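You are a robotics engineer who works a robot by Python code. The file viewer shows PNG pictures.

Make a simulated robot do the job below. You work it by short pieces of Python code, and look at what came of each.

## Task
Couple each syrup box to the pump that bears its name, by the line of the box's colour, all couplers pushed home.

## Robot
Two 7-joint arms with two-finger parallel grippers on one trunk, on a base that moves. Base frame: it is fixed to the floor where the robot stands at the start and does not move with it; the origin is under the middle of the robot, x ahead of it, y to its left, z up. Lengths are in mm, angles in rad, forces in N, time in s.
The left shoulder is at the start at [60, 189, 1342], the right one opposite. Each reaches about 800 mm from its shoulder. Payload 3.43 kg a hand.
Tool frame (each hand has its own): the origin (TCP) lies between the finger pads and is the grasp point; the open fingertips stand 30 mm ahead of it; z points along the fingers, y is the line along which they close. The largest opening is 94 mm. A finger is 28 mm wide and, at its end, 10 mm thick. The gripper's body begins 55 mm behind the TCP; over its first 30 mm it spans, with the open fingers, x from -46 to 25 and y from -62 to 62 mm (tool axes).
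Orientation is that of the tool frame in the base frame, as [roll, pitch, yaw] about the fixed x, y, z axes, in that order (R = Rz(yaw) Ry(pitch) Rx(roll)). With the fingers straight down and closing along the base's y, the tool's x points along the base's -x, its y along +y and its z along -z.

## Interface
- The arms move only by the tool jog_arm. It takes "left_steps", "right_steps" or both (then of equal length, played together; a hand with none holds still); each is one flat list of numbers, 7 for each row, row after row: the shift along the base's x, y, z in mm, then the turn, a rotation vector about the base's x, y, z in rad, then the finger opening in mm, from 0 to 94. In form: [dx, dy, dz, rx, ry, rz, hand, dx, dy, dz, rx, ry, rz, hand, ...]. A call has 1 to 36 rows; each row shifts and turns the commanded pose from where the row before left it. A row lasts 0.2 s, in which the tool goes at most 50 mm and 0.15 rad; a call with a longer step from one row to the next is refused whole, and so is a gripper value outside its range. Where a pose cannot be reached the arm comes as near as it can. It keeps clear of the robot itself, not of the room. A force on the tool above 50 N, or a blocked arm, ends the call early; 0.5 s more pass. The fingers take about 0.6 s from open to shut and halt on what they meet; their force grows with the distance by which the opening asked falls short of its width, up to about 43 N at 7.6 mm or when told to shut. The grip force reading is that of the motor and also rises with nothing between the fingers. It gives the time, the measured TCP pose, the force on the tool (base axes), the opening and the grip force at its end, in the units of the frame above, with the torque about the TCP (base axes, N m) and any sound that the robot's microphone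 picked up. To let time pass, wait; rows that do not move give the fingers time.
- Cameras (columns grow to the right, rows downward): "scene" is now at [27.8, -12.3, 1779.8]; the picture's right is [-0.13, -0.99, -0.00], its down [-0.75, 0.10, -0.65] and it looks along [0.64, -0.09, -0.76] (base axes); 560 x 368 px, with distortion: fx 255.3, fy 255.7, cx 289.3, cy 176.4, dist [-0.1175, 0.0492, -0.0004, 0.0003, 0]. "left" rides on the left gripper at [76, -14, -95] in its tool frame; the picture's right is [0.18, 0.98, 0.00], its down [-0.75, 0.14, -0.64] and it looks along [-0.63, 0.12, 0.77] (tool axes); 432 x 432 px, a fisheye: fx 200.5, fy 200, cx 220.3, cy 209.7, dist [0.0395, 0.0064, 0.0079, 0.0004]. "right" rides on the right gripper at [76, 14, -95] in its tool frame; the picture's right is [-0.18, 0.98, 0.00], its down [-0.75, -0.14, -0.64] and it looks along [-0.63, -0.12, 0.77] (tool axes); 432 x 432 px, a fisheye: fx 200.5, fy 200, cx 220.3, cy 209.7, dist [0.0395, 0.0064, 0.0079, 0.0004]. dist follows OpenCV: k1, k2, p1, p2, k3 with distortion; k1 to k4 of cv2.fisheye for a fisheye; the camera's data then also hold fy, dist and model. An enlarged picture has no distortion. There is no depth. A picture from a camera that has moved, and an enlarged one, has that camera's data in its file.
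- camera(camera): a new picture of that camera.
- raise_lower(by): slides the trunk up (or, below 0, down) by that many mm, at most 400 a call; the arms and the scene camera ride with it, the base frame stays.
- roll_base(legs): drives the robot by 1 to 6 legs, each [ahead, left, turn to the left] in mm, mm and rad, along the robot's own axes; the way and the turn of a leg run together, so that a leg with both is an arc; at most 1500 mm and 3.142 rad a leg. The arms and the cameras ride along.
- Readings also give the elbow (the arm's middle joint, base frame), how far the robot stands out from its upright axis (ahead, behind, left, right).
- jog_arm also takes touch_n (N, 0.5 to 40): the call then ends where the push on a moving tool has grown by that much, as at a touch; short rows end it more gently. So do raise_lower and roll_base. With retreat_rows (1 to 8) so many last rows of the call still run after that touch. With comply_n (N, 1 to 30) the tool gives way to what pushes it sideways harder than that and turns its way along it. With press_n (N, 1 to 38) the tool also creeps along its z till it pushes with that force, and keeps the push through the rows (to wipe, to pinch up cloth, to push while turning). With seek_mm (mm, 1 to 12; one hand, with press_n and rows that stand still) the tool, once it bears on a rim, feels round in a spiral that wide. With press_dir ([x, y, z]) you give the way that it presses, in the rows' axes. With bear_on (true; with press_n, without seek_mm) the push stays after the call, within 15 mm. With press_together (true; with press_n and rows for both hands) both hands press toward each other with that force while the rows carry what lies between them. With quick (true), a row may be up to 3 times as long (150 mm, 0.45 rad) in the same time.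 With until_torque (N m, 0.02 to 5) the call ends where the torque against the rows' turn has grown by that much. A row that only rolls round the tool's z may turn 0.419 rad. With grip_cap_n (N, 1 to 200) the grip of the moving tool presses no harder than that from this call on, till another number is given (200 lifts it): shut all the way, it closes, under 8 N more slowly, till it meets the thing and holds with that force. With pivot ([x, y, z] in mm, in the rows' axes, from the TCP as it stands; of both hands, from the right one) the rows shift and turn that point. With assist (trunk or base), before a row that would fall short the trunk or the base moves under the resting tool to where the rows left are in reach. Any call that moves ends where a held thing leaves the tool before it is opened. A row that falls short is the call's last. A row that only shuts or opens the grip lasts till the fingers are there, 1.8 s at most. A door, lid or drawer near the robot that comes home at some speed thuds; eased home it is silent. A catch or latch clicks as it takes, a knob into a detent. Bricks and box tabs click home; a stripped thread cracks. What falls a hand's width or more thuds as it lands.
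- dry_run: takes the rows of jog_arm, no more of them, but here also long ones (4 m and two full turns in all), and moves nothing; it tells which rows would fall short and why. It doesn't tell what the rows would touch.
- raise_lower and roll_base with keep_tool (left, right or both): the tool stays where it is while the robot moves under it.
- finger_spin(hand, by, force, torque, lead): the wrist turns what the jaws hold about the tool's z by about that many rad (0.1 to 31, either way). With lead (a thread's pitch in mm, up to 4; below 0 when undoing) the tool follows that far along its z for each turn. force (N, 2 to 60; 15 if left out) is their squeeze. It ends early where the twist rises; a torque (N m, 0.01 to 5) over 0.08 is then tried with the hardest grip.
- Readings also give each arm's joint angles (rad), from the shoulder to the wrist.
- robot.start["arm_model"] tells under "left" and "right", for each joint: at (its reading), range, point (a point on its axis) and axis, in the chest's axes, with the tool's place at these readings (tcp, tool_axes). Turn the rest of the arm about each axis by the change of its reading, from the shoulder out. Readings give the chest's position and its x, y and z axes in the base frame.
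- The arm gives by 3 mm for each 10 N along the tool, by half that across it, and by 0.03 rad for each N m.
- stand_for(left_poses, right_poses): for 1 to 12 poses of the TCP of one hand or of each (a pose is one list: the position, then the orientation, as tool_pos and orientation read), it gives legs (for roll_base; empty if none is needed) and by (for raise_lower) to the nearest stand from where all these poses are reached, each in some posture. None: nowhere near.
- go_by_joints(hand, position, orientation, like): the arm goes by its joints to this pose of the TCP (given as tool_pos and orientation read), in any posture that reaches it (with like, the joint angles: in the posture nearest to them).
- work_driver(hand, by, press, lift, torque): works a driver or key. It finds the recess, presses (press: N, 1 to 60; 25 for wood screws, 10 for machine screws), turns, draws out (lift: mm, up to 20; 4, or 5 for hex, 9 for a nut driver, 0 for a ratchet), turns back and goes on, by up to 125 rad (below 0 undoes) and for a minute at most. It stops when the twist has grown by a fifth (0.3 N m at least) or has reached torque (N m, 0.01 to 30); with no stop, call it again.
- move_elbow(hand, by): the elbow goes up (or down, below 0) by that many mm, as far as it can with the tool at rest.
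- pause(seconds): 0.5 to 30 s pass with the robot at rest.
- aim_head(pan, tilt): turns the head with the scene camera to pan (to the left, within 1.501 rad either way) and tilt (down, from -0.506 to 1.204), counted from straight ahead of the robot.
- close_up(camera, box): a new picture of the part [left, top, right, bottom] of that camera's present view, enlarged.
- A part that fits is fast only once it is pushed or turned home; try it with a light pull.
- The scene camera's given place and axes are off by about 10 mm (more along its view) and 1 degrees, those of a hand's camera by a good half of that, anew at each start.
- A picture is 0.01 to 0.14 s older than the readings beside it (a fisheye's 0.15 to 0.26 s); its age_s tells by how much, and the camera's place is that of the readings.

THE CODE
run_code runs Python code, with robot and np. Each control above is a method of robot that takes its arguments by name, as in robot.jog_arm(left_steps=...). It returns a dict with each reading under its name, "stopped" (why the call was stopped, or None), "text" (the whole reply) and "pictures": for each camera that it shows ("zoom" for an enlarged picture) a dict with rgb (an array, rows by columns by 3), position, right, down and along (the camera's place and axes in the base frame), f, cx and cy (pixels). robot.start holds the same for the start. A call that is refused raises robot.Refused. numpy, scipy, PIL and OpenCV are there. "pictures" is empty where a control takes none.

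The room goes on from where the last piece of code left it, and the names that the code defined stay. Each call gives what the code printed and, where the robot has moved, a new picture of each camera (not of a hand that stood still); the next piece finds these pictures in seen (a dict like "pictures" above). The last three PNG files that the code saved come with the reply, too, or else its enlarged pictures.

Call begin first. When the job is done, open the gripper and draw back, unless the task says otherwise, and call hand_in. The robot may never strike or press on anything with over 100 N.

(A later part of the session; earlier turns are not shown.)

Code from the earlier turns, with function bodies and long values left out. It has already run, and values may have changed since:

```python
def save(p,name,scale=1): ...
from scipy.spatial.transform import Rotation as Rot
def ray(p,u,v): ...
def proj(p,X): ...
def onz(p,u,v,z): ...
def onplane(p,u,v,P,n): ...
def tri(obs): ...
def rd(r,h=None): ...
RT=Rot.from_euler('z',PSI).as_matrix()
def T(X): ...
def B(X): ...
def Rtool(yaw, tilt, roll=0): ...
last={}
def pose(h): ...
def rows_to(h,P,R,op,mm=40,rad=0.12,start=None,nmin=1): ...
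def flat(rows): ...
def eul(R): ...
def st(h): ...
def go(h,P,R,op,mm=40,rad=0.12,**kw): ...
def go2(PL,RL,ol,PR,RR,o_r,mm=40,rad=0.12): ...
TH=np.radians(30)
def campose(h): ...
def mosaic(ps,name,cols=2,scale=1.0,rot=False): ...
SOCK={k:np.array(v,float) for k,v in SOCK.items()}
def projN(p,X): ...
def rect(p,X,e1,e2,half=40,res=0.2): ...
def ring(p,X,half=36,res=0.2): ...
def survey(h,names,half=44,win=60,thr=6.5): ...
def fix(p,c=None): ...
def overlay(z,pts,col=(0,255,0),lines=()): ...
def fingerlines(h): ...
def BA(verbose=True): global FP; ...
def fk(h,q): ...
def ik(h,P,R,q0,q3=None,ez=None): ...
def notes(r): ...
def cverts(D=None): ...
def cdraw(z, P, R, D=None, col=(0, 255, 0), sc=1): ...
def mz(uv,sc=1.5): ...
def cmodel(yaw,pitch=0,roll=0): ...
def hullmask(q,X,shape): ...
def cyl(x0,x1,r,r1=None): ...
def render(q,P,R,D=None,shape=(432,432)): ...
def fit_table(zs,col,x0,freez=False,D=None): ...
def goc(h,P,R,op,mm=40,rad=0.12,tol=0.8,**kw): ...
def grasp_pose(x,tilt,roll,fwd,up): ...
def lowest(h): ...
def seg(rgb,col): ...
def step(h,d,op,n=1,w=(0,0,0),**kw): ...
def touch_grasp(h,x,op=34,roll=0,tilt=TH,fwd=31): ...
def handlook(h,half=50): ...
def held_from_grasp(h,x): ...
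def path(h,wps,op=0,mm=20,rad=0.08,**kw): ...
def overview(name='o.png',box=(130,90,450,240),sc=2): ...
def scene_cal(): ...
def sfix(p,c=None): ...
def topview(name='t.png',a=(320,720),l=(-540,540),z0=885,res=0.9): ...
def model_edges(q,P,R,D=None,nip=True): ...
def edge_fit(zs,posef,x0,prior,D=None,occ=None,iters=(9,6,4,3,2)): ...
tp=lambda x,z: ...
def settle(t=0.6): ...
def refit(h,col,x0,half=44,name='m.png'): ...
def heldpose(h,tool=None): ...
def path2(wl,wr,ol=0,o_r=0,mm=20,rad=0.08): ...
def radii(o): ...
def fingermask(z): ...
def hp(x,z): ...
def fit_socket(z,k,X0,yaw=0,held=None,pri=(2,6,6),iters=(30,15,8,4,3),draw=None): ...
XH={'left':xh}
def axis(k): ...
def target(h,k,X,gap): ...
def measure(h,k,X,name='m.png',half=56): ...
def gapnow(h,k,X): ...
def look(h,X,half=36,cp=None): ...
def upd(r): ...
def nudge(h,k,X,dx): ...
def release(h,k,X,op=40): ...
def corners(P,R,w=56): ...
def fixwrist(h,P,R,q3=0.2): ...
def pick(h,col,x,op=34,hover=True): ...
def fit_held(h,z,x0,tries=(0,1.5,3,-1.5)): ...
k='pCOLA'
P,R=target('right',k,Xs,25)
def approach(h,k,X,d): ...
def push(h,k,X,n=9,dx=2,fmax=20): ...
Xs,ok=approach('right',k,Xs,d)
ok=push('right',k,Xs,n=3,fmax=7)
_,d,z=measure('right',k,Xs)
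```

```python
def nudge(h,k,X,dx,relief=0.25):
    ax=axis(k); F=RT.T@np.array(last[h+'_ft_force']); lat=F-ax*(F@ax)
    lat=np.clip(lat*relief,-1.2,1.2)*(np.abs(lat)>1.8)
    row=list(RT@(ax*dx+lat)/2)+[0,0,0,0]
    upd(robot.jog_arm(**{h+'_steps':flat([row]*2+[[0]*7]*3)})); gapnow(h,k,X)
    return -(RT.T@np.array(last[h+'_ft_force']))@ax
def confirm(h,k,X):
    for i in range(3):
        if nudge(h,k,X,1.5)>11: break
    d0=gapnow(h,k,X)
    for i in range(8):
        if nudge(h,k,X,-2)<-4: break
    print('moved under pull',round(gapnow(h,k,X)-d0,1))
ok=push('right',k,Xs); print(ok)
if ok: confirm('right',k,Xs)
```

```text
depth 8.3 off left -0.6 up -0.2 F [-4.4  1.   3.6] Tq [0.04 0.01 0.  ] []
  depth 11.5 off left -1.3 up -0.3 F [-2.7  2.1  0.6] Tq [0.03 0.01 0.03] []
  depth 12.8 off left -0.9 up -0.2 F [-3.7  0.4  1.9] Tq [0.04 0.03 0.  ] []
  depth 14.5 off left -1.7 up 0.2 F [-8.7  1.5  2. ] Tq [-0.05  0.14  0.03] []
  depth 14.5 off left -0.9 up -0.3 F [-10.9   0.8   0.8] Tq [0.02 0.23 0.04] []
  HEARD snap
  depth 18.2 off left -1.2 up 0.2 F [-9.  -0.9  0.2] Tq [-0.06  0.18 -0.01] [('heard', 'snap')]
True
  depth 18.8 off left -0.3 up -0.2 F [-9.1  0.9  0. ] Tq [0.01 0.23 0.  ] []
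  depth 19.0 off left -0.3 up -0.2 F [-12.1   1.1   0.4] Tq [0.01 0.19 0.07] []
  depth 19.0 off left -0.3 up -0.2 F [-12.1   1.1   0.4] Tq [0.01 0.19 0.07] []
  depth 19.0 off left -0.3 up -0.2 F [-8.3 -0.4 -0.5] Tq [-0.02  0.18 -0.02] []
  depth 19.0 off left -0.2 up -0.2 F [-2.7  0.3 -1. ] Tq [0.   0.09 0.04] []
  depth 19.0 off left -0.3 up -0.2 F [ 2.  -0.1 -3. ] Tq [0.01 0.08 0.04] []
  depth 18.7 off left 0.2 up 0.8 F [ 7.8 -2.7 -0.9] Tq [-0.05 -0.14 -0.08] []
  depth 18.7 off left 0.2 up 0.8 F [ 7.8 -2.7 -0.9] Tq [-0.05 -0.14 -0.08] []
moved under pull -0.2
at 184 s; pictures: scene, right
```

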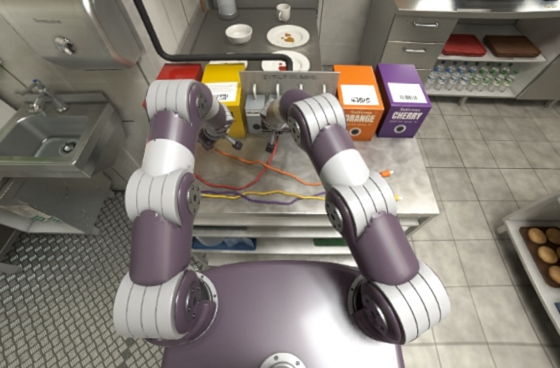

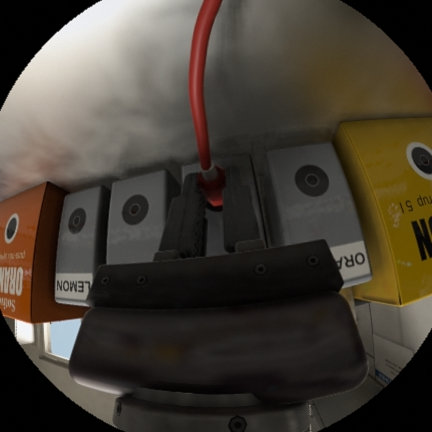

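```python
release('right',k,Xs)
xr=np.array([507,-378,-1.4])
P,R=grasp_pose(xr,TH,0,31,24+75)
path('right',[([560,-100,1030],Rtool(-0.6,TH)),([530,-270,1020],Rtool(-1.3,TH)),(P,R)],op=34,mm=30,rad=0.12)
xr,z=refit('right','orange',xr)
topview();
```

```text
depth 18.8 off left 0.1 up 0.8 F [ 2.  -0.4  0.9] Tq [-0.   -0.03 -0.03] []
right T [ 603.2   20.7 1013.9] z [ 0.498 -0.009 -0.867] y [0.019 1.    0.001] F [-0.4  0.1  0.2] op 39.9 gf 0.0 q [-0.45  1.01 -0.09  1.49 -0.75  0.34  1.14] stop None
right T [ 502.3 -347.7  989. ] z [ 0.086 -0.492 -0.866] y [ 0.984  0.176 -0.002] F [ 0.4 -0.6  0.2] op 33.8 gf 0.0 q [ 0.13  0.79  0.18  1.67 -1.04  0.59  2.17] stop None
fit [ 502.507 -377.048   -1.294] [ 503.191 -376.645   -1.276  889.495] 0.35 75
at 193 s; pictures: scene, right, m.png, t.png
```

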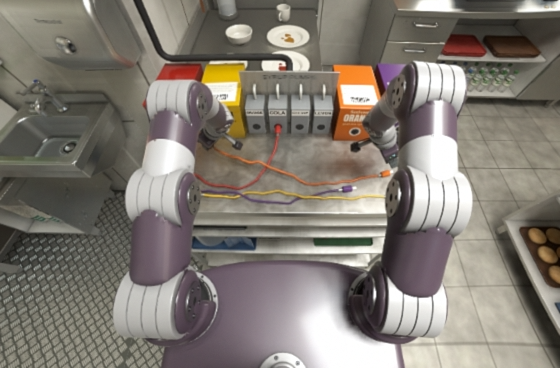

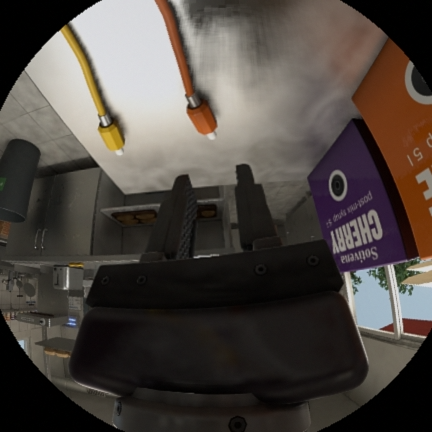

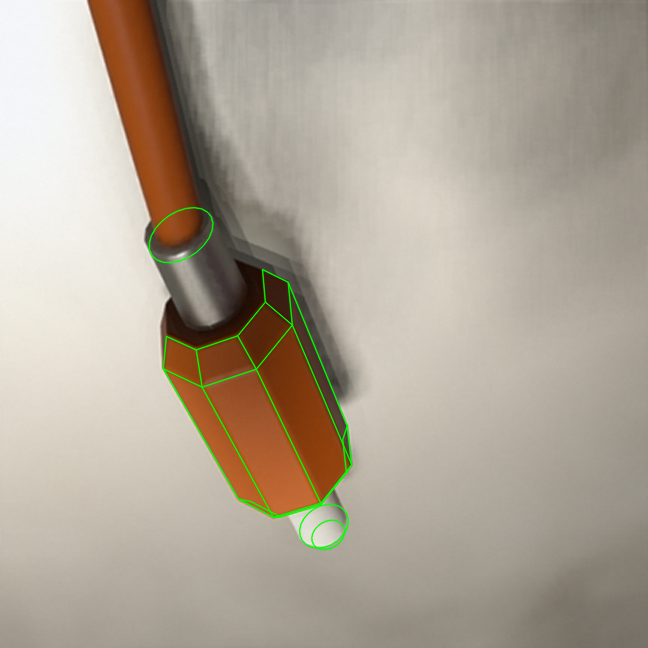

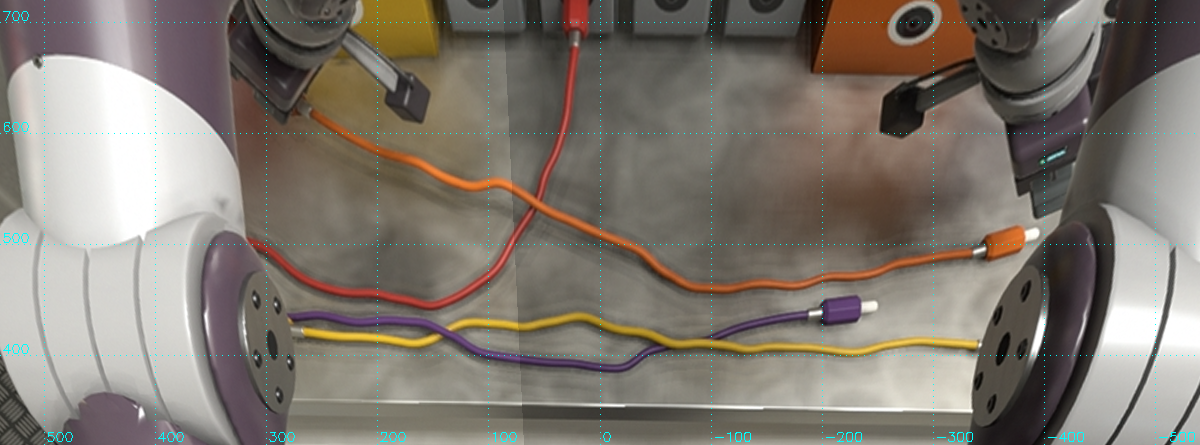

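```python
xr=pick('right','orange',xr)
```

```text
right T [ 494.7 -345.5  940.1] z [ 0.145 -0.479 -0.866] y [0.959 0.284 0.003] F [ 0.5 -0.  -0.2] op 33.8 gf 0.0 q [ 0.14  0.86  0.3   1.63 -1.36  0.48  2.42] stop None
fit [ 502.36  -378.971   -1.292] [ 502.43  -377.107   -1.275  890.717] 0.33 73
STOP stopped in row 10 (right hand): the force on the tool changed by as much as was asked; the commanded pose now 
right T [ 494.2 -347.9  911.9] z [ 0.145 -0.481 -0.864] y [0.958 0.285 0.002] F [ 0.7 -0.4 -0.1] op 33.8 gf 0.1 q [ 0.14  0.92  0.34  1.57 -1.41  0.48  2.48] stop stopped in row 10 (right hand): the force on the tool changed by as much as was asked; the commanded pose now lies on the row's line, as far along as the tool got
lowest 878.8690168399286
right T [ 494.6 -348.   912.2] z [ 0.143 -0.476 -0.868] y [ 0.957  0.292 -0.002] F [-0.1  0.4  0.6] op 18.8 gf 43.6 q [ 0.14  0.92  0.33  1.57 -1.41  0.48  2.46] stop None
expected [ 30.229   0.    -22.594   0.      0.      0.   ]
    [ 30.021   0.297 -22.251   0.013   0.024  -0.002] 0.29 29
    [ 30.014   0.33  -22.212   0.014   0.032  -0.002] 0.46 29
    [ 30.358   1.097 -18.154  -0.016  -0.027  -0.   ] 0.44 7
    [ 29.97    0.306 -22.219   0.013   0.023  -0.002] 0.38 28
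held [ 30.021   0.297 -22.251   0.013   0.024  -0.002]
at 202 s; pictures: scene, right, m.png, m2.png
```

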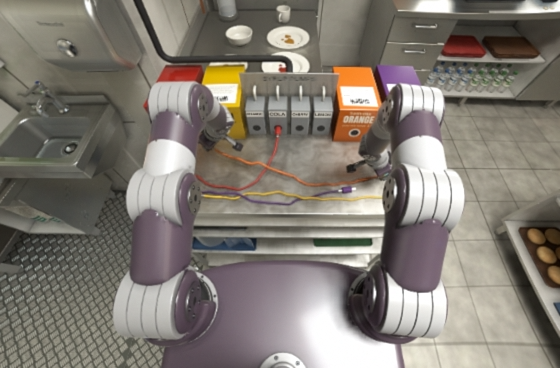

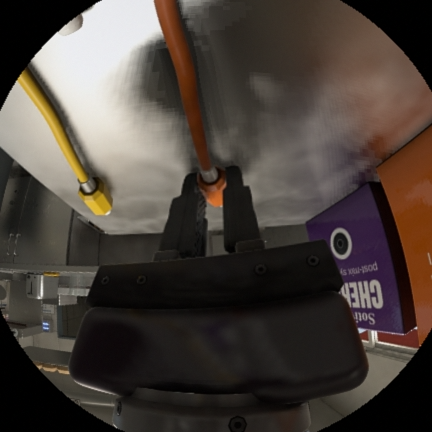

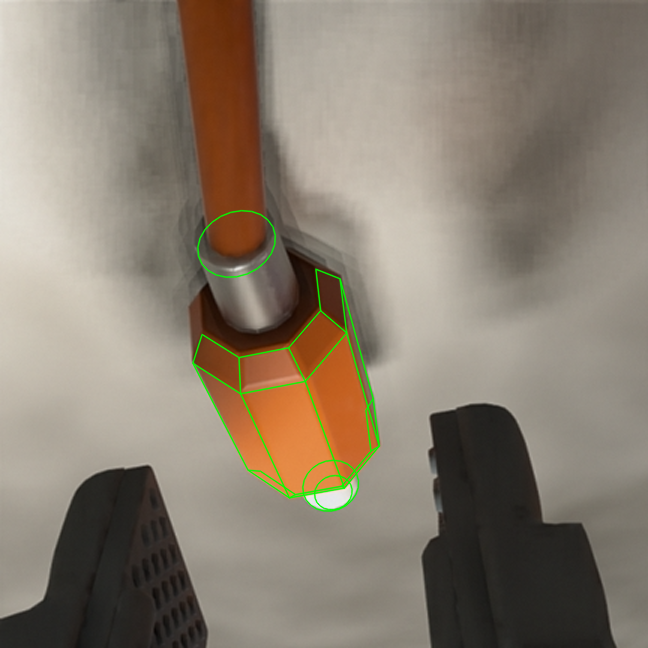

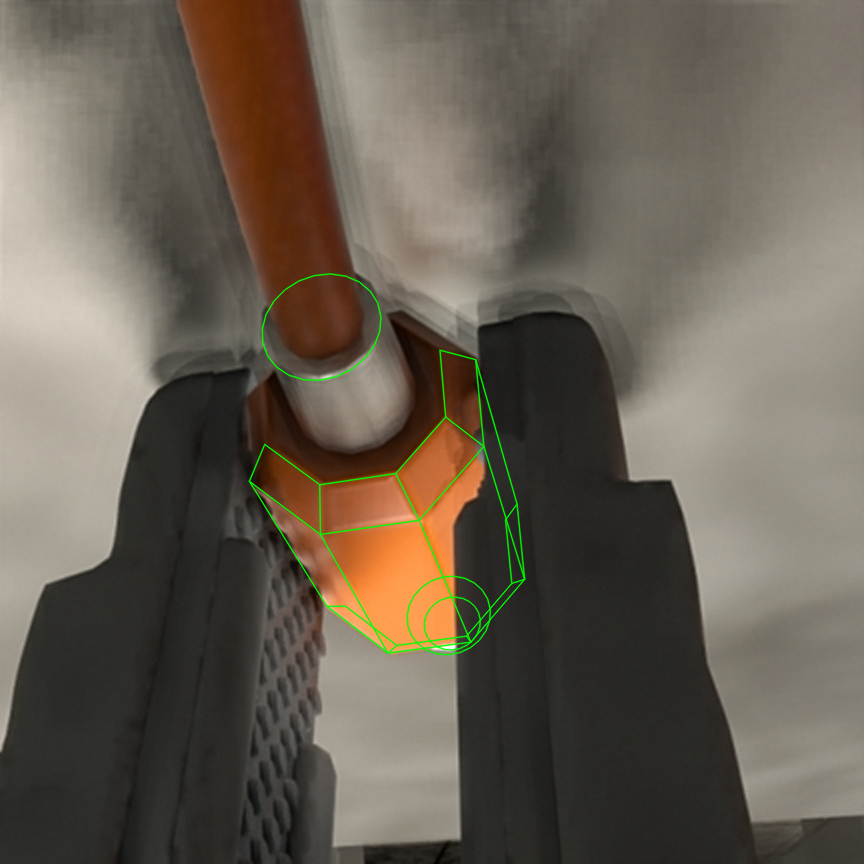

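```python
def sim(h,wps,q3,n=4):
    q=np.array(last[h+'_joint angles']); p0,R0=pose(h); p0=T(p0)
    for P,R in wps:
        for t in np.arange(1,n+1)/n:
            Pi=p0+t*(np.array(P)-p0); Ri=Rot.from_rotvec(t*Rot.from_matrix(R@R0.T).as_rotvec()).as_matrix()@R0
            q,e=ik(h,Pi,Ri,q,q3=q3); print('  ',Pi.round(0),q.round(2),round(e,3),fk(h,q)[2][2].round(0))
        p0,R0=np.array(P,float),R
P,R=target('right','bORANGE',SOCK['bORANGE'],22)
wr=[([500,-345,955],Rtool(-1.27,TH)),([570,-280,965],Rtool(-0.7,TH)),(P,R)]
print(last['chest position'],last['right_elbow'])
for q3 in(0.3,1.0): sim('right',wr[1:],q3); print()
```

```text
[198.1, 133.8, 1223.7] [494.9, -150.0, 1338.0]
   [ 513. -331.  925.] [ 0.11  0.91  0.3   1.59 -1.45  0.44  2.39] 0.0 1346.0
   [ 532. -314.  939.] [ 0.09  0.88  0.3   1.58 -1.47  0.4   2.3 ] 0.0 1354.0
   [ 551. -297.  952.] [ 0.07  0.85  0.3   1.56 -1.47  0.36  2.17] 0.0 1361.0
   [ 570. -280.  965.] [ 0.05  0.83  0.3   1.54 -1.44  0.31  2.01] 0.0 1367.0
   [ 574. -276.  963.] [ 0.08  0.82  0.3   1.56 -1.66  0.22  2.07] 0.0 1369.0
   [ 577. -272.  962.] [ 0.1   0.82  0.3   1.57 -1.99  0.14  2.22] 0.0 1369.0
   [ 581. -267.  960.] [ 0.13  0.83  0.3   1.57 -2.73  0.07  2.78] 0.0 1368.0
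   [ 584. -263.  959.] [ 0.16  0.84  0.3   1.54 -0.95 -0.08  0.83] 0.0 1365.0

   [ 513. -331.  925.] [ 0.11  0.58  1.    1.04 -1.12  0.49  2.02] 0.0 1320.0
   [ 532. -314.  939.] [ 0.09  0.55  1.    1.03 -1.1   0.45  1.89] 0.0 1327.0
   [ 551. -297.  952.] [ 0.07  0.53  1.    1.01 -1.06  0.41  1.73] 0.0 1333.0
   [ 570. -280.  965.] [ 0.05  0.51  1.    0.98 -0.97  0.38  1.52] 0.0 1337.0
   [ 574. -276.  963.] [ 0.08  0.5   1.    1.01 -0.97  0.27  1.35] 0.0 1339.0
   [ 577. -272.  962.] [ 0.1   0.5   1.    1.02 -0.83  0.17  1.05] 0.0 1340.0
   [ 581. -267.  960.] [ 0.13  0.5   1.    1.01 -0.27  0.11  0.32] 0.0 1339.0
   [ 584. -263.  959.] [ 0.16  0.52  1.    0.99  0.5   0.14 -0.61] 0.0 1335.0
at 202 s; pictures: none, as the robot has not moved
```

```python
step('right',[3,0,25],0,3)
r=upd(robot.raise_lower(by=-80,keep_tool='both')); st('left'); st('right'); print(last['chest position'],last['stands out'])
sim('right',wr[1:],last['right_joint angles'][2])
PL,RL=target('left','pORANGE',SOCK['pORANGE'],18)
sim('left',[([600,190,965],Rtool(0.55,TH)),(PL,RL)],last['left_joint angles'][2])
```

```text
left T [597.  262.2 945.7] z [ 0.281  0.415 -0.865] y [-0.829  0.559 -0.001] F [-0.4  0.8  0.1] op 19.0 gf 43.0 q [-0.02  0.96 -0.06  1.53 -0.87  0.58  1.71] stop None
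right T [ 498.3 -347.   938.4] z [ 0.143 -0.476 -0.868] y [ 0.957  0.292 -0.002] F [-0.5  0.5  0.1] op 18.8 gf 43.2 q [ 0.14  0.71  0.19  1.75 -1.1   0.53  2.11] stop None
[197.7, 135.5, 1145.1] [635.0, 258.0, 296.0, 376.0]
   [ 516. -330.  945.] [ 0.12  0.7   0.19  1.72 -1.11  0.49  2.01] 0.0 1339.0
   [ 534. -314.  952.] [ 0.09  0.69  0.19  1.71 -1.11  0.45  1.9 ] 0.0 1341.0
   [ 552. -297.  958.] [ 0.07  0.69  0.19  1.68 -1.09  0.4   1.76] 0.0 1342.0
   [ 570. -280.  965.] [ 0.06  0.69  0.19  1.65 -1.04  0.36  1.59] 0.0 1343.0
   [ 574. -276.  963.] [ 0.08  0.68  0.19  1.67 -1.06  0.25  1.44] 0.0 1345.0
   [ 577. -272.  962.] [ 0.11  0.68  0.19  1.68 -0.96  0.15  1.17] 0.0 1345.0
   [ 581. -267.  960.] [ 0.14  0.68  0.19  1.68 -0.34  0.08  0.39] 0.0 1344.0
   [ 584. -263.  959.] [ 0.17  0.7   0.19  1.66  0.64  0.12 -0.76] 0.0 1341.0
   [598. 244. 951.] [-0.05  0.93 -0.06  1.57 -0.9   0.53  1.67] 0.0 1314.0
   [599. 226. 955.] [-0.07  0.91 -0.06  1.61 -0.92  0.48  1.62] 0.0 1321.0
   [599. 208. 960.] [-0.09  0.88 -0.06  1.64 -0.93  0.44  1.56] 0.0 1328.0
   [600. 190. 965.] [-0.11  0.86 -0.06  1.66 -0.93  0.39  1.49] 0.0 1333.0
   [604. 168. 963.] [-0.13  0.86 -0.06  1.68 -0.95  0.32  1.4 ] 0.0 1333.0
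   [608. 145. 961.] [-0.15  0.87 -0.06  1.68 -0.92  0.26  1.27] 0.0 1331.0
   [613. 123. 958.] [-0.17  0.88 -0.06  1.66 -0.82  0.2   1.06] 0.0 1329.0
   [617. 100. 956.] [-0.19  0.9  -0.06  1.64 -0.57  0.15  0.7 ] 0.0 1325.0
at 204 s; pictures: scene, right
```

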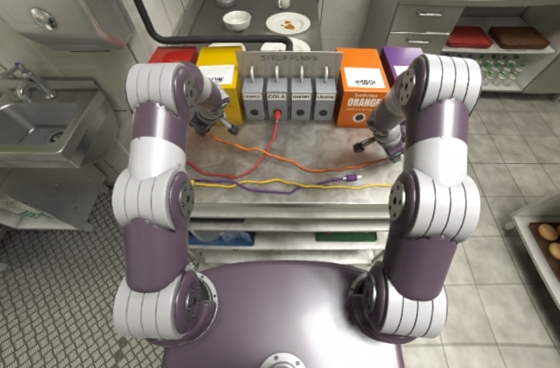

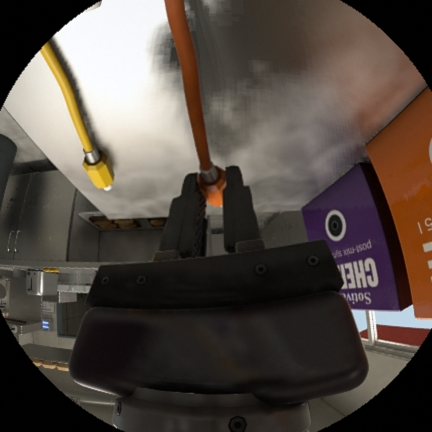

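```python
path('right',[wr[1]],mm=15)
upd(robot.move_elbow(hand='right',by=-50)); st('right')
k='bORANGE'; Xs=SOCK[k].copy()
P,R=target('right',k,Xs,22)
path('right',[(P,R)],mm=10,rad=0.05)
settle()
z=handlook('right'); XH['right']=fit_held('right',z,XH['right'],tries=(0,1,-1))
Xs,d,z=measure('right',k,Xs)
```

```text
right T [ 569.7 -278.3  966.3] z [ 0.387 -0.327 -0.862] y [ 0.644  0.765 -0.001] F [ 0.7 -0.1  0.9] op 18.8 gf 43.6 q [ 0.05  0.72  0.11  1.71 -1.1   0.35  1.65] stop None
right T [ 569.1 -280.   964.3] z [ 0.386 -0.326 -0.863] y [0.646 0.763 0.001] F [ 1.3 -0.1 -1. ] op 18.8 gf 43.0 q [ 0.05  0.26  1.07  0.97 -0.69  0.5   1.21] stop None
right T [ 584. -261.  960.] z [ 0.488 -0.007 -0.873] y [ 0.014  1.    -0.001] F [0.2 0.2 0. ] op 18.8 gf 43.2 q [ 0.16  0.37  0.82  1.2   0.29  0.25 -0.4 ] stop None
    [ 29.887   0.55  -21.997   0.01    0.033  -0.009] 0.46 27
    [ 29.872   0.545 -21.987   0.011   0.033  -0.009] 0.46 27
    [ 29.88    0.531 -22.027   0.009   0.033  -0.009] 0.47 27
held [ 29.872   0.545 -21.987   0.011   0.033  -0.009]
socket [ 653.1 -262.7  937.3] n 52 res 0.25
gap 21.1 need left -0.7 up 0.4 dir [ 1.    -0.027 -0.003]
at 213 s; pictures: scene, right, m.png
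```

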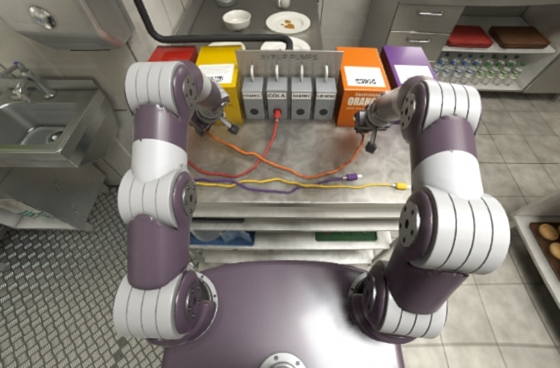

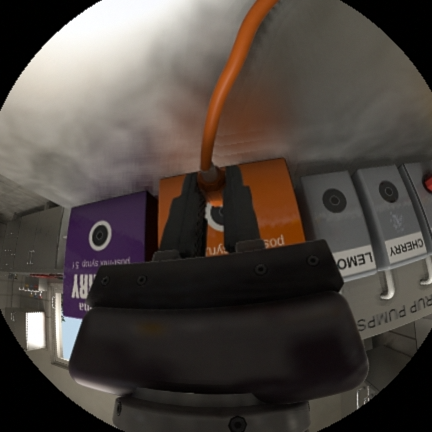

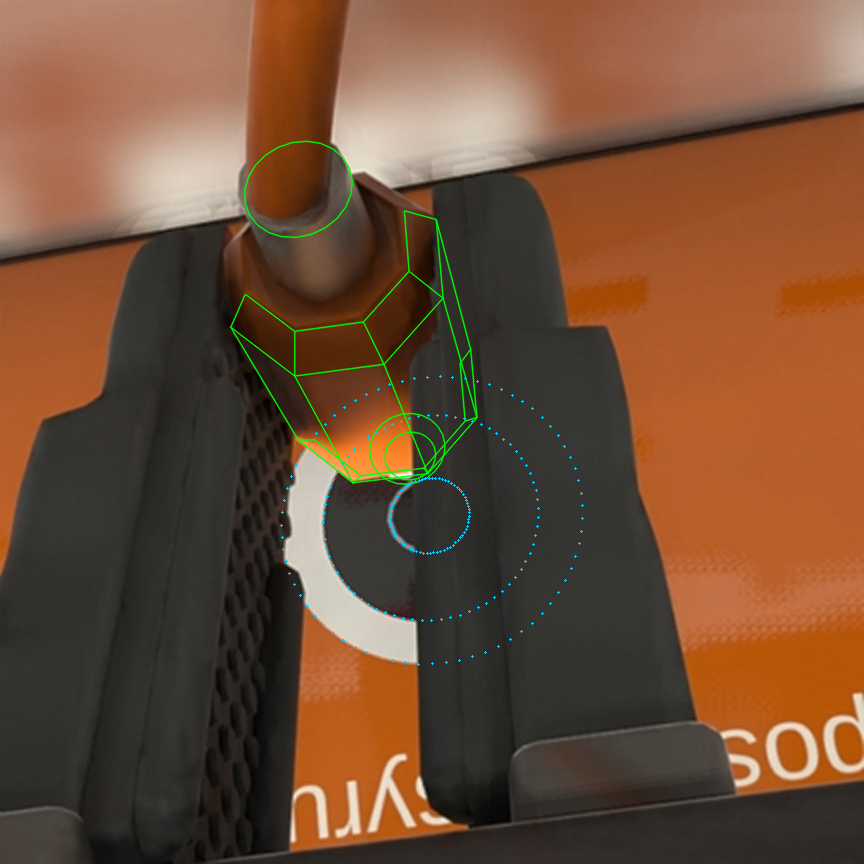

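```python
def insert(h,k,X,d):
    X,ok=approach(h,k,X,d)
    if not ok:
        push(h,k,X,n=3,fmax=7)
        if gapnow(h,k,X)<4.5: print('not in'); return X,False
    ok=push(h,k,X,n=10); print('snap',ok)
    if ok: confirm(h,k,X)
    return X,ok
Xs,ok=insert('right',k,Xs,d)
```

```text
socket [ 653.  -264.5  935.7] n 34 res 0.23
gap 12.0 need left 1.4 up -1.3 dir [ 1.    -0.029 -0.004]
socket [ 652.9 -262.5  936.6] n 36 res 0.25
gap 3.1 need left 0.1 up 0.7 dir [ 1.    -0.028 -0.004]
  depth 7.1 off left -0.5 up -0.6 F [-3.2  1.   1.7] Tq [-0.   -0.03  0.01] []
  depth 8.9 off left -0.5 up -1.4 F [-4.8  1.2  2.1] Tq [0.02 0.   0.07] []
  depth 11.1 off left -2.0 up -0.4 F [-2.6  2.   1.2] Tq [0.06 0.02 0.04] []
  depth 12.9 off left -0.4 up -1.3 F [-4.8 -0.2  3.4] Tq [-0.02 -0.01 -0.01] []
  depth 12.8 off left 0.1 up -1.4 F [-6.4  1.6 -0.2] Tq [0.04 0.12 0.08] []
  depth 13.5 off left -0.4 up -1.2 F [-9.7  1.8 -0.3] Tq [0.07 0.23 0.07] []
  depth 14.0 off left -0.4 up -1.1 F [-14.    0.1   1.5] Tq [0.05 0.24 0.  ] []
  HEARD snap
  depth 17.3 off left -0.9 up -0.3 F [-10.    0.5   1.5] Tq [-0.01  0.19 -0.06] [('heard', 'snap')]
snap True
  depth 18.5 off left -0.7 up -0.6 F [-11.4  -0.6   2.1] Tq [-0.    0.14  0.  ] []
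  depth 18.5 off left -0.7 up -0.6 F [-11.4  -0.6   2.1] Tq [-0.    0.14  0.  ] []
  depth 18.5 off left -0.5 up -0.6 F [-7.1  0.3 -0.3] Tq [-0.03  0.13 -0.02] []
  depth 18.5 off left -0.5 up -0.7 F [-2.1  0.4 -1.3] Tq [ 0.06  0.1  -0.03] []
  depth 18.5 off left -0.5 up -0.6 F [ 2.3  0.5 -2.6] Tq [0.03 0.07 0.  ] []
  depth 18.4 off left -0.7 up -0.6 F [ 7.3  1.1 -2.5] Tq [ 0.02 -0.05  0.02] []
  depth 18.4 off left -0.7 up -0.6 F [ 7.3  1.1 -2.5] Tq [ 0.02 -0.05  0.02] []
moved under pull -0.0
at 233 s; pictures: scene, right, m.png
```

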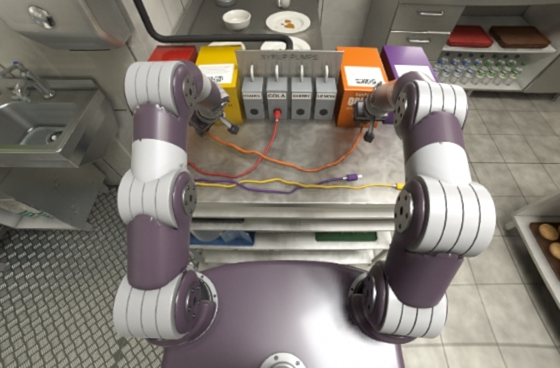

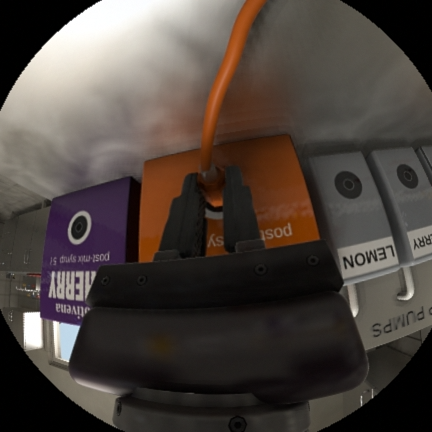

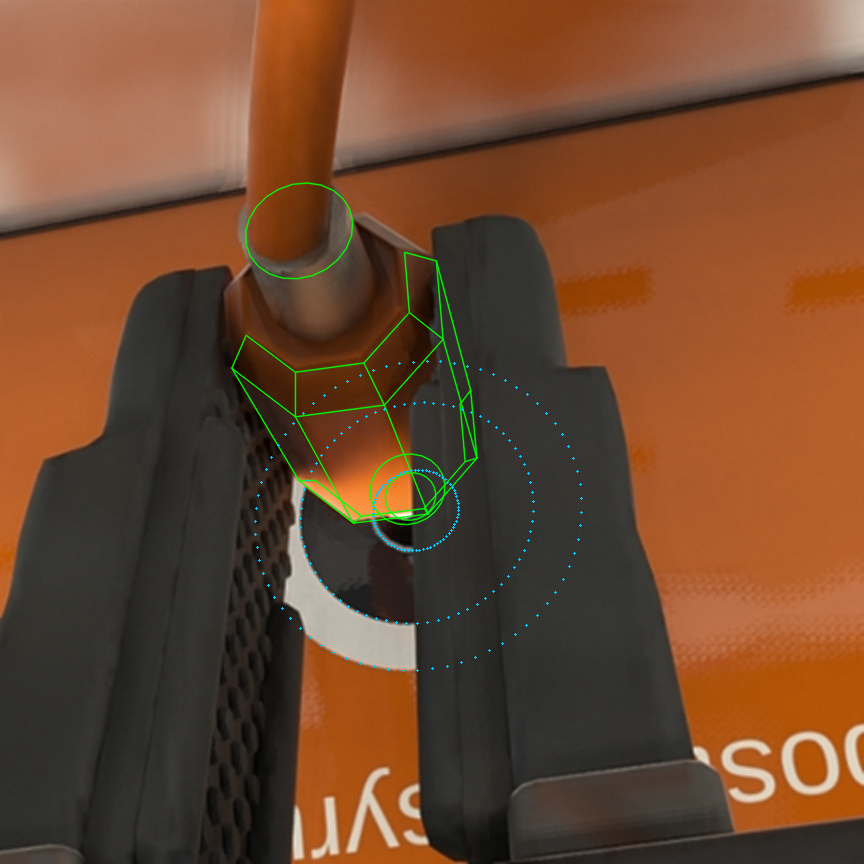

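```python
release('right',k,Xs)
path('right',[([575,-270,1030],Rtool(-0.7,TH)),([520,-350,1040],Rtool(-1.3,TH))],op=34,mm=30,rad=0.1)
k='pORANGE'; Xs=SOCK[k].copy()
path('left',[([602,200,962],Rtool(0.6,TH))],mm=12,rad=0.06)
upd(robot.move_elbow(hand='left',by=-35)); st('left')
P,R=target('left',k,Xs,18)
path('left',[(P,R)],mm=10,rad=0.05)
settle()
z=handlook('left'); XH['left']=fit_held('left',z,XH['left'],tries=(0,1,-1))
Xs,d,z=measure('left',k,Xs)
topview();
```

```text
depth 18.4 off left -0.6 up -0.6 F [-2.2  0.2 -1.1] Tq [ 0.07 -0.01 -0.03] []
  depth 18.5 off left -0.6 up -0.6 F [-0.8  1.3 -2.3] Tq [-0.02  0.09 -0.02] []
right T [ 579.6 -263.7 1013.2] z [ 0.49  -0.009 -0.872] y [ 0.017  1.    -0.001] F [-0.7 -0.9  0. ] op 40.0 gf 0.1 q [ 0.17  0.27  0.75  1.27  0.22  0.35 -0.33] stop None
right T [ 520.  -348.1 1039.8] z [ 0.128 -0.481 -0.867] y [ 0.966  0.26  -0.001] F [-0.2 -0.1 -0.4] op 34.2 gf 0.0 q [ 0.14  0.22  0.84  1.1  -0.65  0.87  1.57] stop None
left T [600.8 197.8 961.1] z [ 0.411  0.285 -0.866] y [-0.566  0.824  0.002] F [0.4 0.3 0.5] op 19.0 gf 43.4 q [-0.1   0.93 -0.19  1.72 -0.92  0.42  1.51] stop None
left T [601.1 197.6 961.1] z [ 0.411  0.285 -0.866] y [-0.567  0.824  0.002] F [ 0.3  0.9 -0.2] op 19.0 gf 43.0 q [-0.1   0.67  0.24  1.47 -0.79  0.48  1.36] stop None
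left T [619.1 101.2 955.5] z [ 0.516 -0.016 -0.857] y [ 0.028  1.    -0.002] F [ 0.5 -0.2 -0.6] op 19.0 gf 42.7 q [-0.18  0.78  0.08  1.57 -0.4   0.19  0.52] stop None
    [ 28.833  -0.647 -21.246  -0.009  -0.009   0.011] 0.28 29
    [ 28.803  -0.647 -21.235  -0.009  -0.008   0.011] 0.29 29
    [ 28.84   -0.639 -21.248  -0.01   -0.009   0.011] 0.4 29
held [ 28.833  -0.647 -21.246  -0.009  -0.009   0.011]
socket [681.  100.1 935. ] n 39 res 0.24
gap 16.8 need left -0.1 up -0.2 dir [ 1.    -0.016  0.007]
at 250 s; pictures: scene, right, left, m.png, t.png
```

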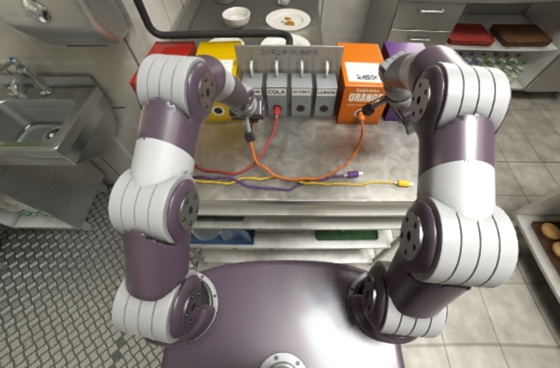

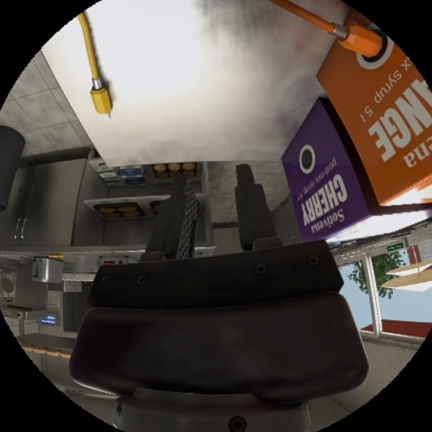

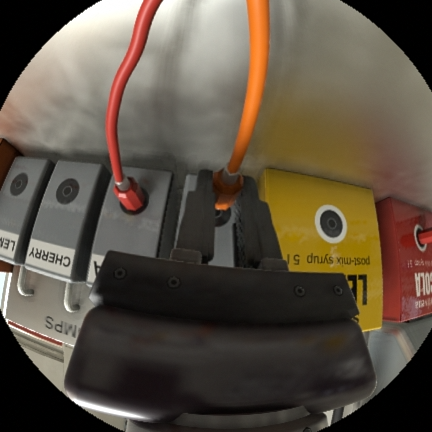

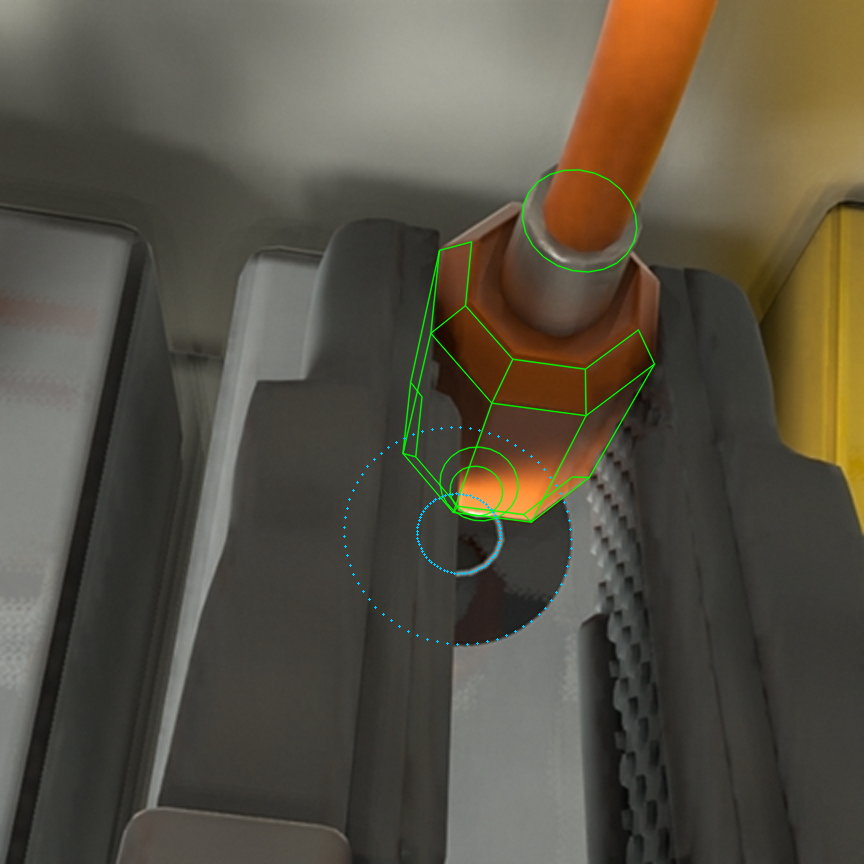

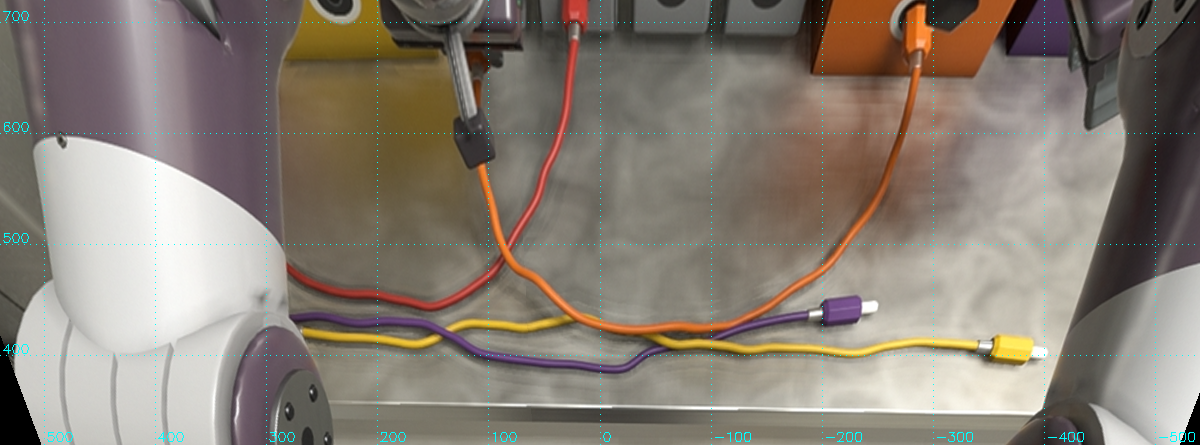

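```python
Xs,ok=insert('left',k,Xs,d)
```

```text
socket [681.   99.7 936.1] n 40 res 0.24
gap 10.9 need left 0.7 up 0.2 dir [ 1.    -0.017  0.007]
socket [680.9  99.6 936.4] n 30 res 0.24
gap 4.4 need left 0.3 up -0.1 dir [ 1.    -0.015  0.008]
  depth 8.2 off left 0.1 up 0.3 F [-2.3 -1.6  1.2] Tq [-0.02 -0.03 -0.04] []
  depth 9.3 off left -0.6 up 0.7 F [-3.7  0.4  0.8] Tq [-0.    0.01  0.  ] []
  depth 10.0 off left -0.6 up 0.3 F [-5.6  1.6  1.1] Tq [0.01 0.07 0.01] []
  depth 10.5 off left -0.6 up 0.2 F [-7.4  1.3  0.3] Tq [0.04 0.12 0.  ] []
  depth 12.1 off left -0.1 up 1.6 F [-10.6   1.7   1.7] Tq [0.03 0.18 0.01] []
  HEARD snap
  depth 15.2 off left 0.2 up 0.4 F [-9.4 -1.1  0.5] Tq [-0.    0.18 -0.03] [('heard', 'snap')]
snap True
  depth 15.2 off left 0.2 up 0.4 F [-10.1  -1.9   0.7] Tq [-0.06  0.17 -0.01] []
  depth 16.6 off left 0.2 up 0.3 F [-11.8  -0.2   2.4] Tq [ 0.04  0.13 -0.01] []
  depth 16.6 off left 0.2 up 0.3 F [-11.8  -0.2   2.4] Tq [ 0.04  0.13 -0.01] []
  depth 16.7 off left 0.2 up 0.2 F [-7.4  1.1  3.2] Tq [-0.01  0.09  0.06] []
  depth 16.6 off left 0.2 up 0.3 F [-4.3  0.7 -2.3] Tq [-0.01  0.14  0.09] []
  depth 16.6 off left 0.3 up 0.4 F [ 1.3 -0.6 -2.5] Tq [-0.03  0.13  0.04] []
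  depth 16.6 off left 0.1 up 0.5 F [ 8.  -0.9 -1.2] Tq [-0.03 -0.11  0.03] []
  depth 16.6 off left 0.1 up 0.5 F [ 8.  -0.9 -1.2] Tq [-0.03 -0.11  0.03] []
moved under pull -0.0
at 269 s; pictures: scene, left, m.png
```

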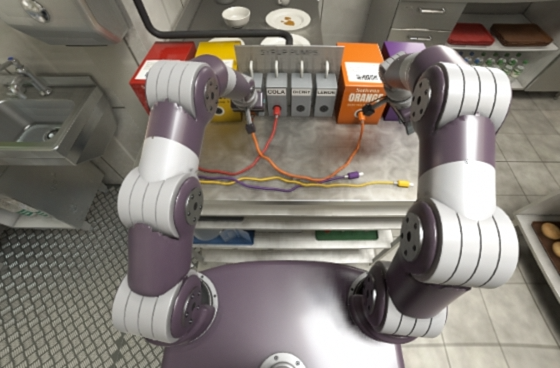

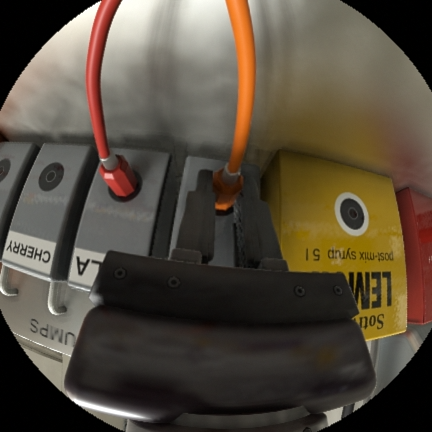

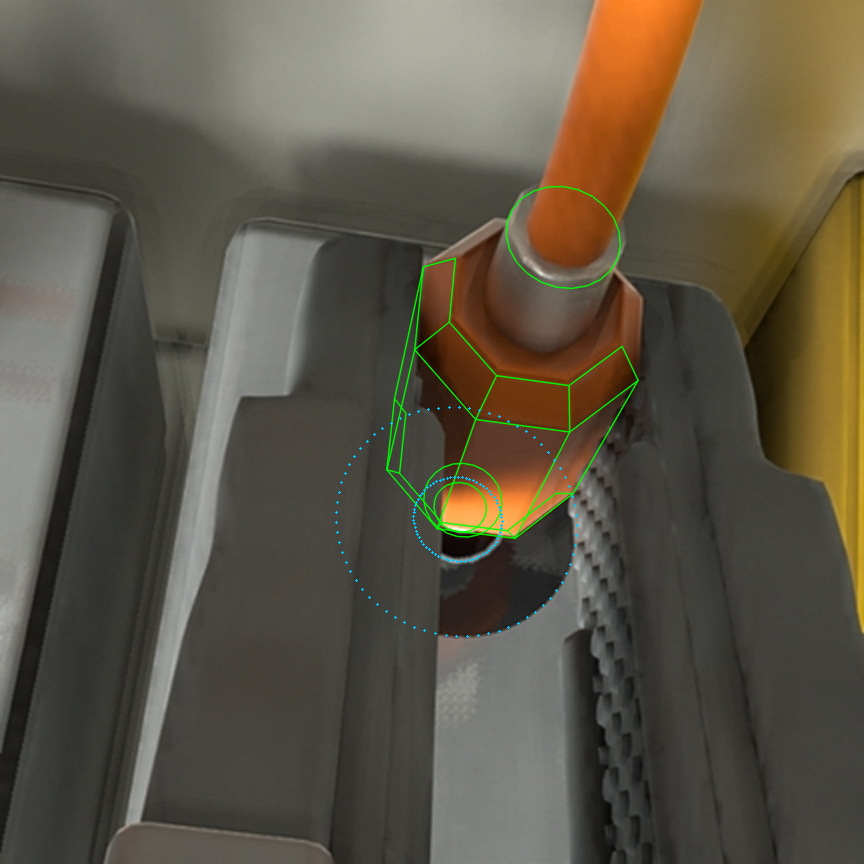

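```python
for i in range(9):
    if nudge('left',k,Xs,2)>16: break
_,d,z=measure('left',k,Xs)
```

```text
depth 16.5 off left 0.2 up 0.5 F [ 2.1 -1.8 -0.7] Tq [-0.04 -0.04 -0.06] []
  depth 16.6 off left 0.2 up 0.3 F [-5.3 -1.1  0.7] Tq [-0.05  0.05 -0.07] []
  depth 16.6 off left 0.3 up 0.4 F [-6.5  0.5 -0.6] Tq [0.01 0.14 0.05] []
  depth 16.7 off left 0.3 up 0.3 F [-14.3   0.7   1.7] Tq [0.04 0.26 0.08] []
  depth 16.8 off left 0.3 up 0.2 F [-17.9  -0.5   2.7] Tq [-0.    0.24  0.07] []
socket [680.9  99.1 934.6] n 12 res 0.12
gap -16.3 need left -0.2 up -0.6 dir [ 1.    -0.013 -0.009]
at 275 s; pictures: scene, m.png
```

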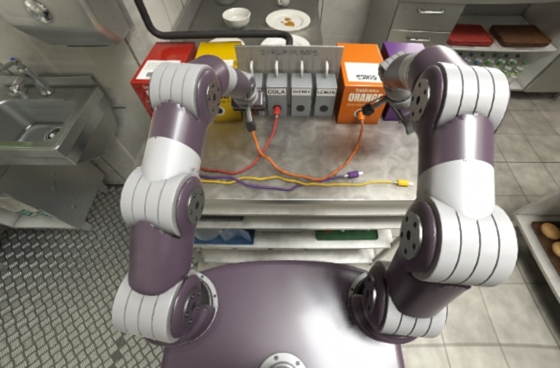

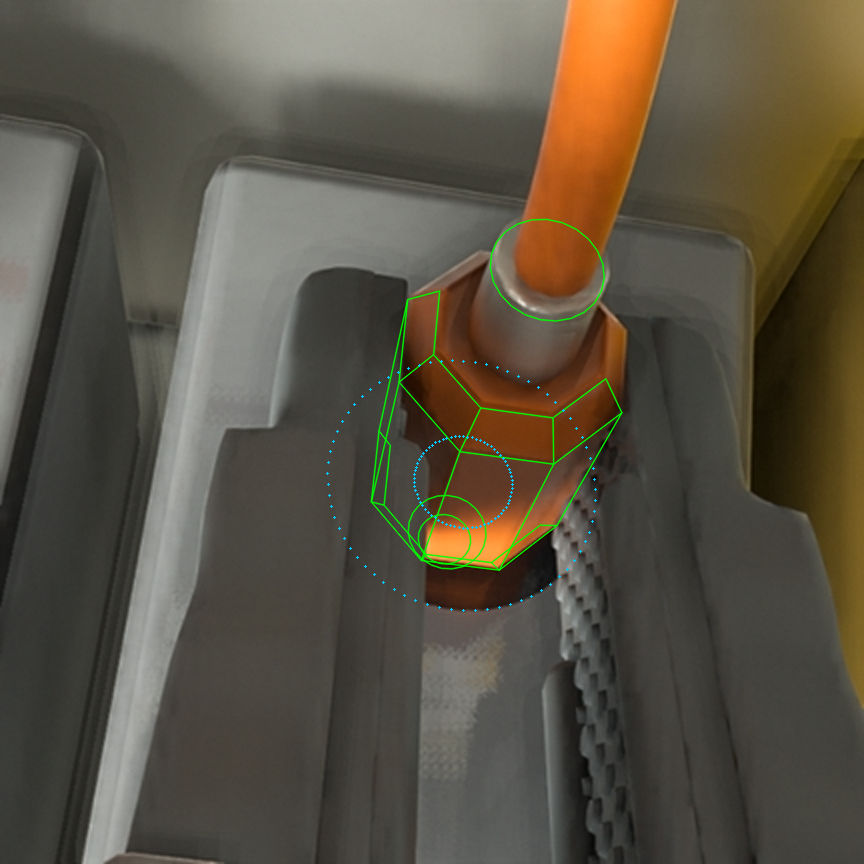

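```python
def release(h,k,X,op=40):
    for i in range(6):
        F=-(RT.T@np.array(last[h+'_ft_force']))@axis(k)
        if abs(F)<2.5: break
        nudge(h,k,X,np.clip(-F/2.6,-3,3))
    upd(robot.jog_arm(**{h+'_steps':[0,0,0,0,0,0,24]*2+[0,0,0,0,0,0,op]*3}))
    step(h,-axis(k)*14+[0,0,24],op,4); step(h,-axis(k)*30+[0,0,30],op,3); st(h)
release('left',k,Xs)
path('left',[([570,170,1040],Rtool(0.6,TH)),([470,330,1040],Rtool(1.3,TH))],op=34,mm=30,rad=0.1)
upd(robot.raise_lower(by=80)); 
settle()
topview(); overview(box=(170,120,390,220));
```

```text
depth 16.7 off left 0.3 up 0.1 F [-13.1   1.3   2. ] Tq [0.07 0.24 0.09] []
  depth 16.8 off left 0.1 up 0.4 F [-3.   0.5 -1.3] Tq [0.05 0.2  0.09] []
  depth 16.7 off left 0.3 up 0.4 F [ 0.1  1.3 -2.1] Tq [0.05 0.2  0.07] []
left T [ 606.5  102.2 1013.1] z [ 0.513 -0.015 -0.858] y [ 0.029  1.    -0.001] F [0.5 0.5 0.3] op 40.0 gf 0.2 q [-0.18  0.69  0.05  1.63 -0.31  0.25  0.43] stop None
left T [ 470.9  328.8 1036.7] z [ 0.134  0.479 -0.868] y [-0.964  0.267 -0.001] F [-1.  -0.5 -0.3] op 34.1 gf 0.0 q [ 0.11  0.37  0.28  1.78 -0.82  0.68  1.83] stop None
at 288 s; pictures: scene, right, left, t.png, o.png
```

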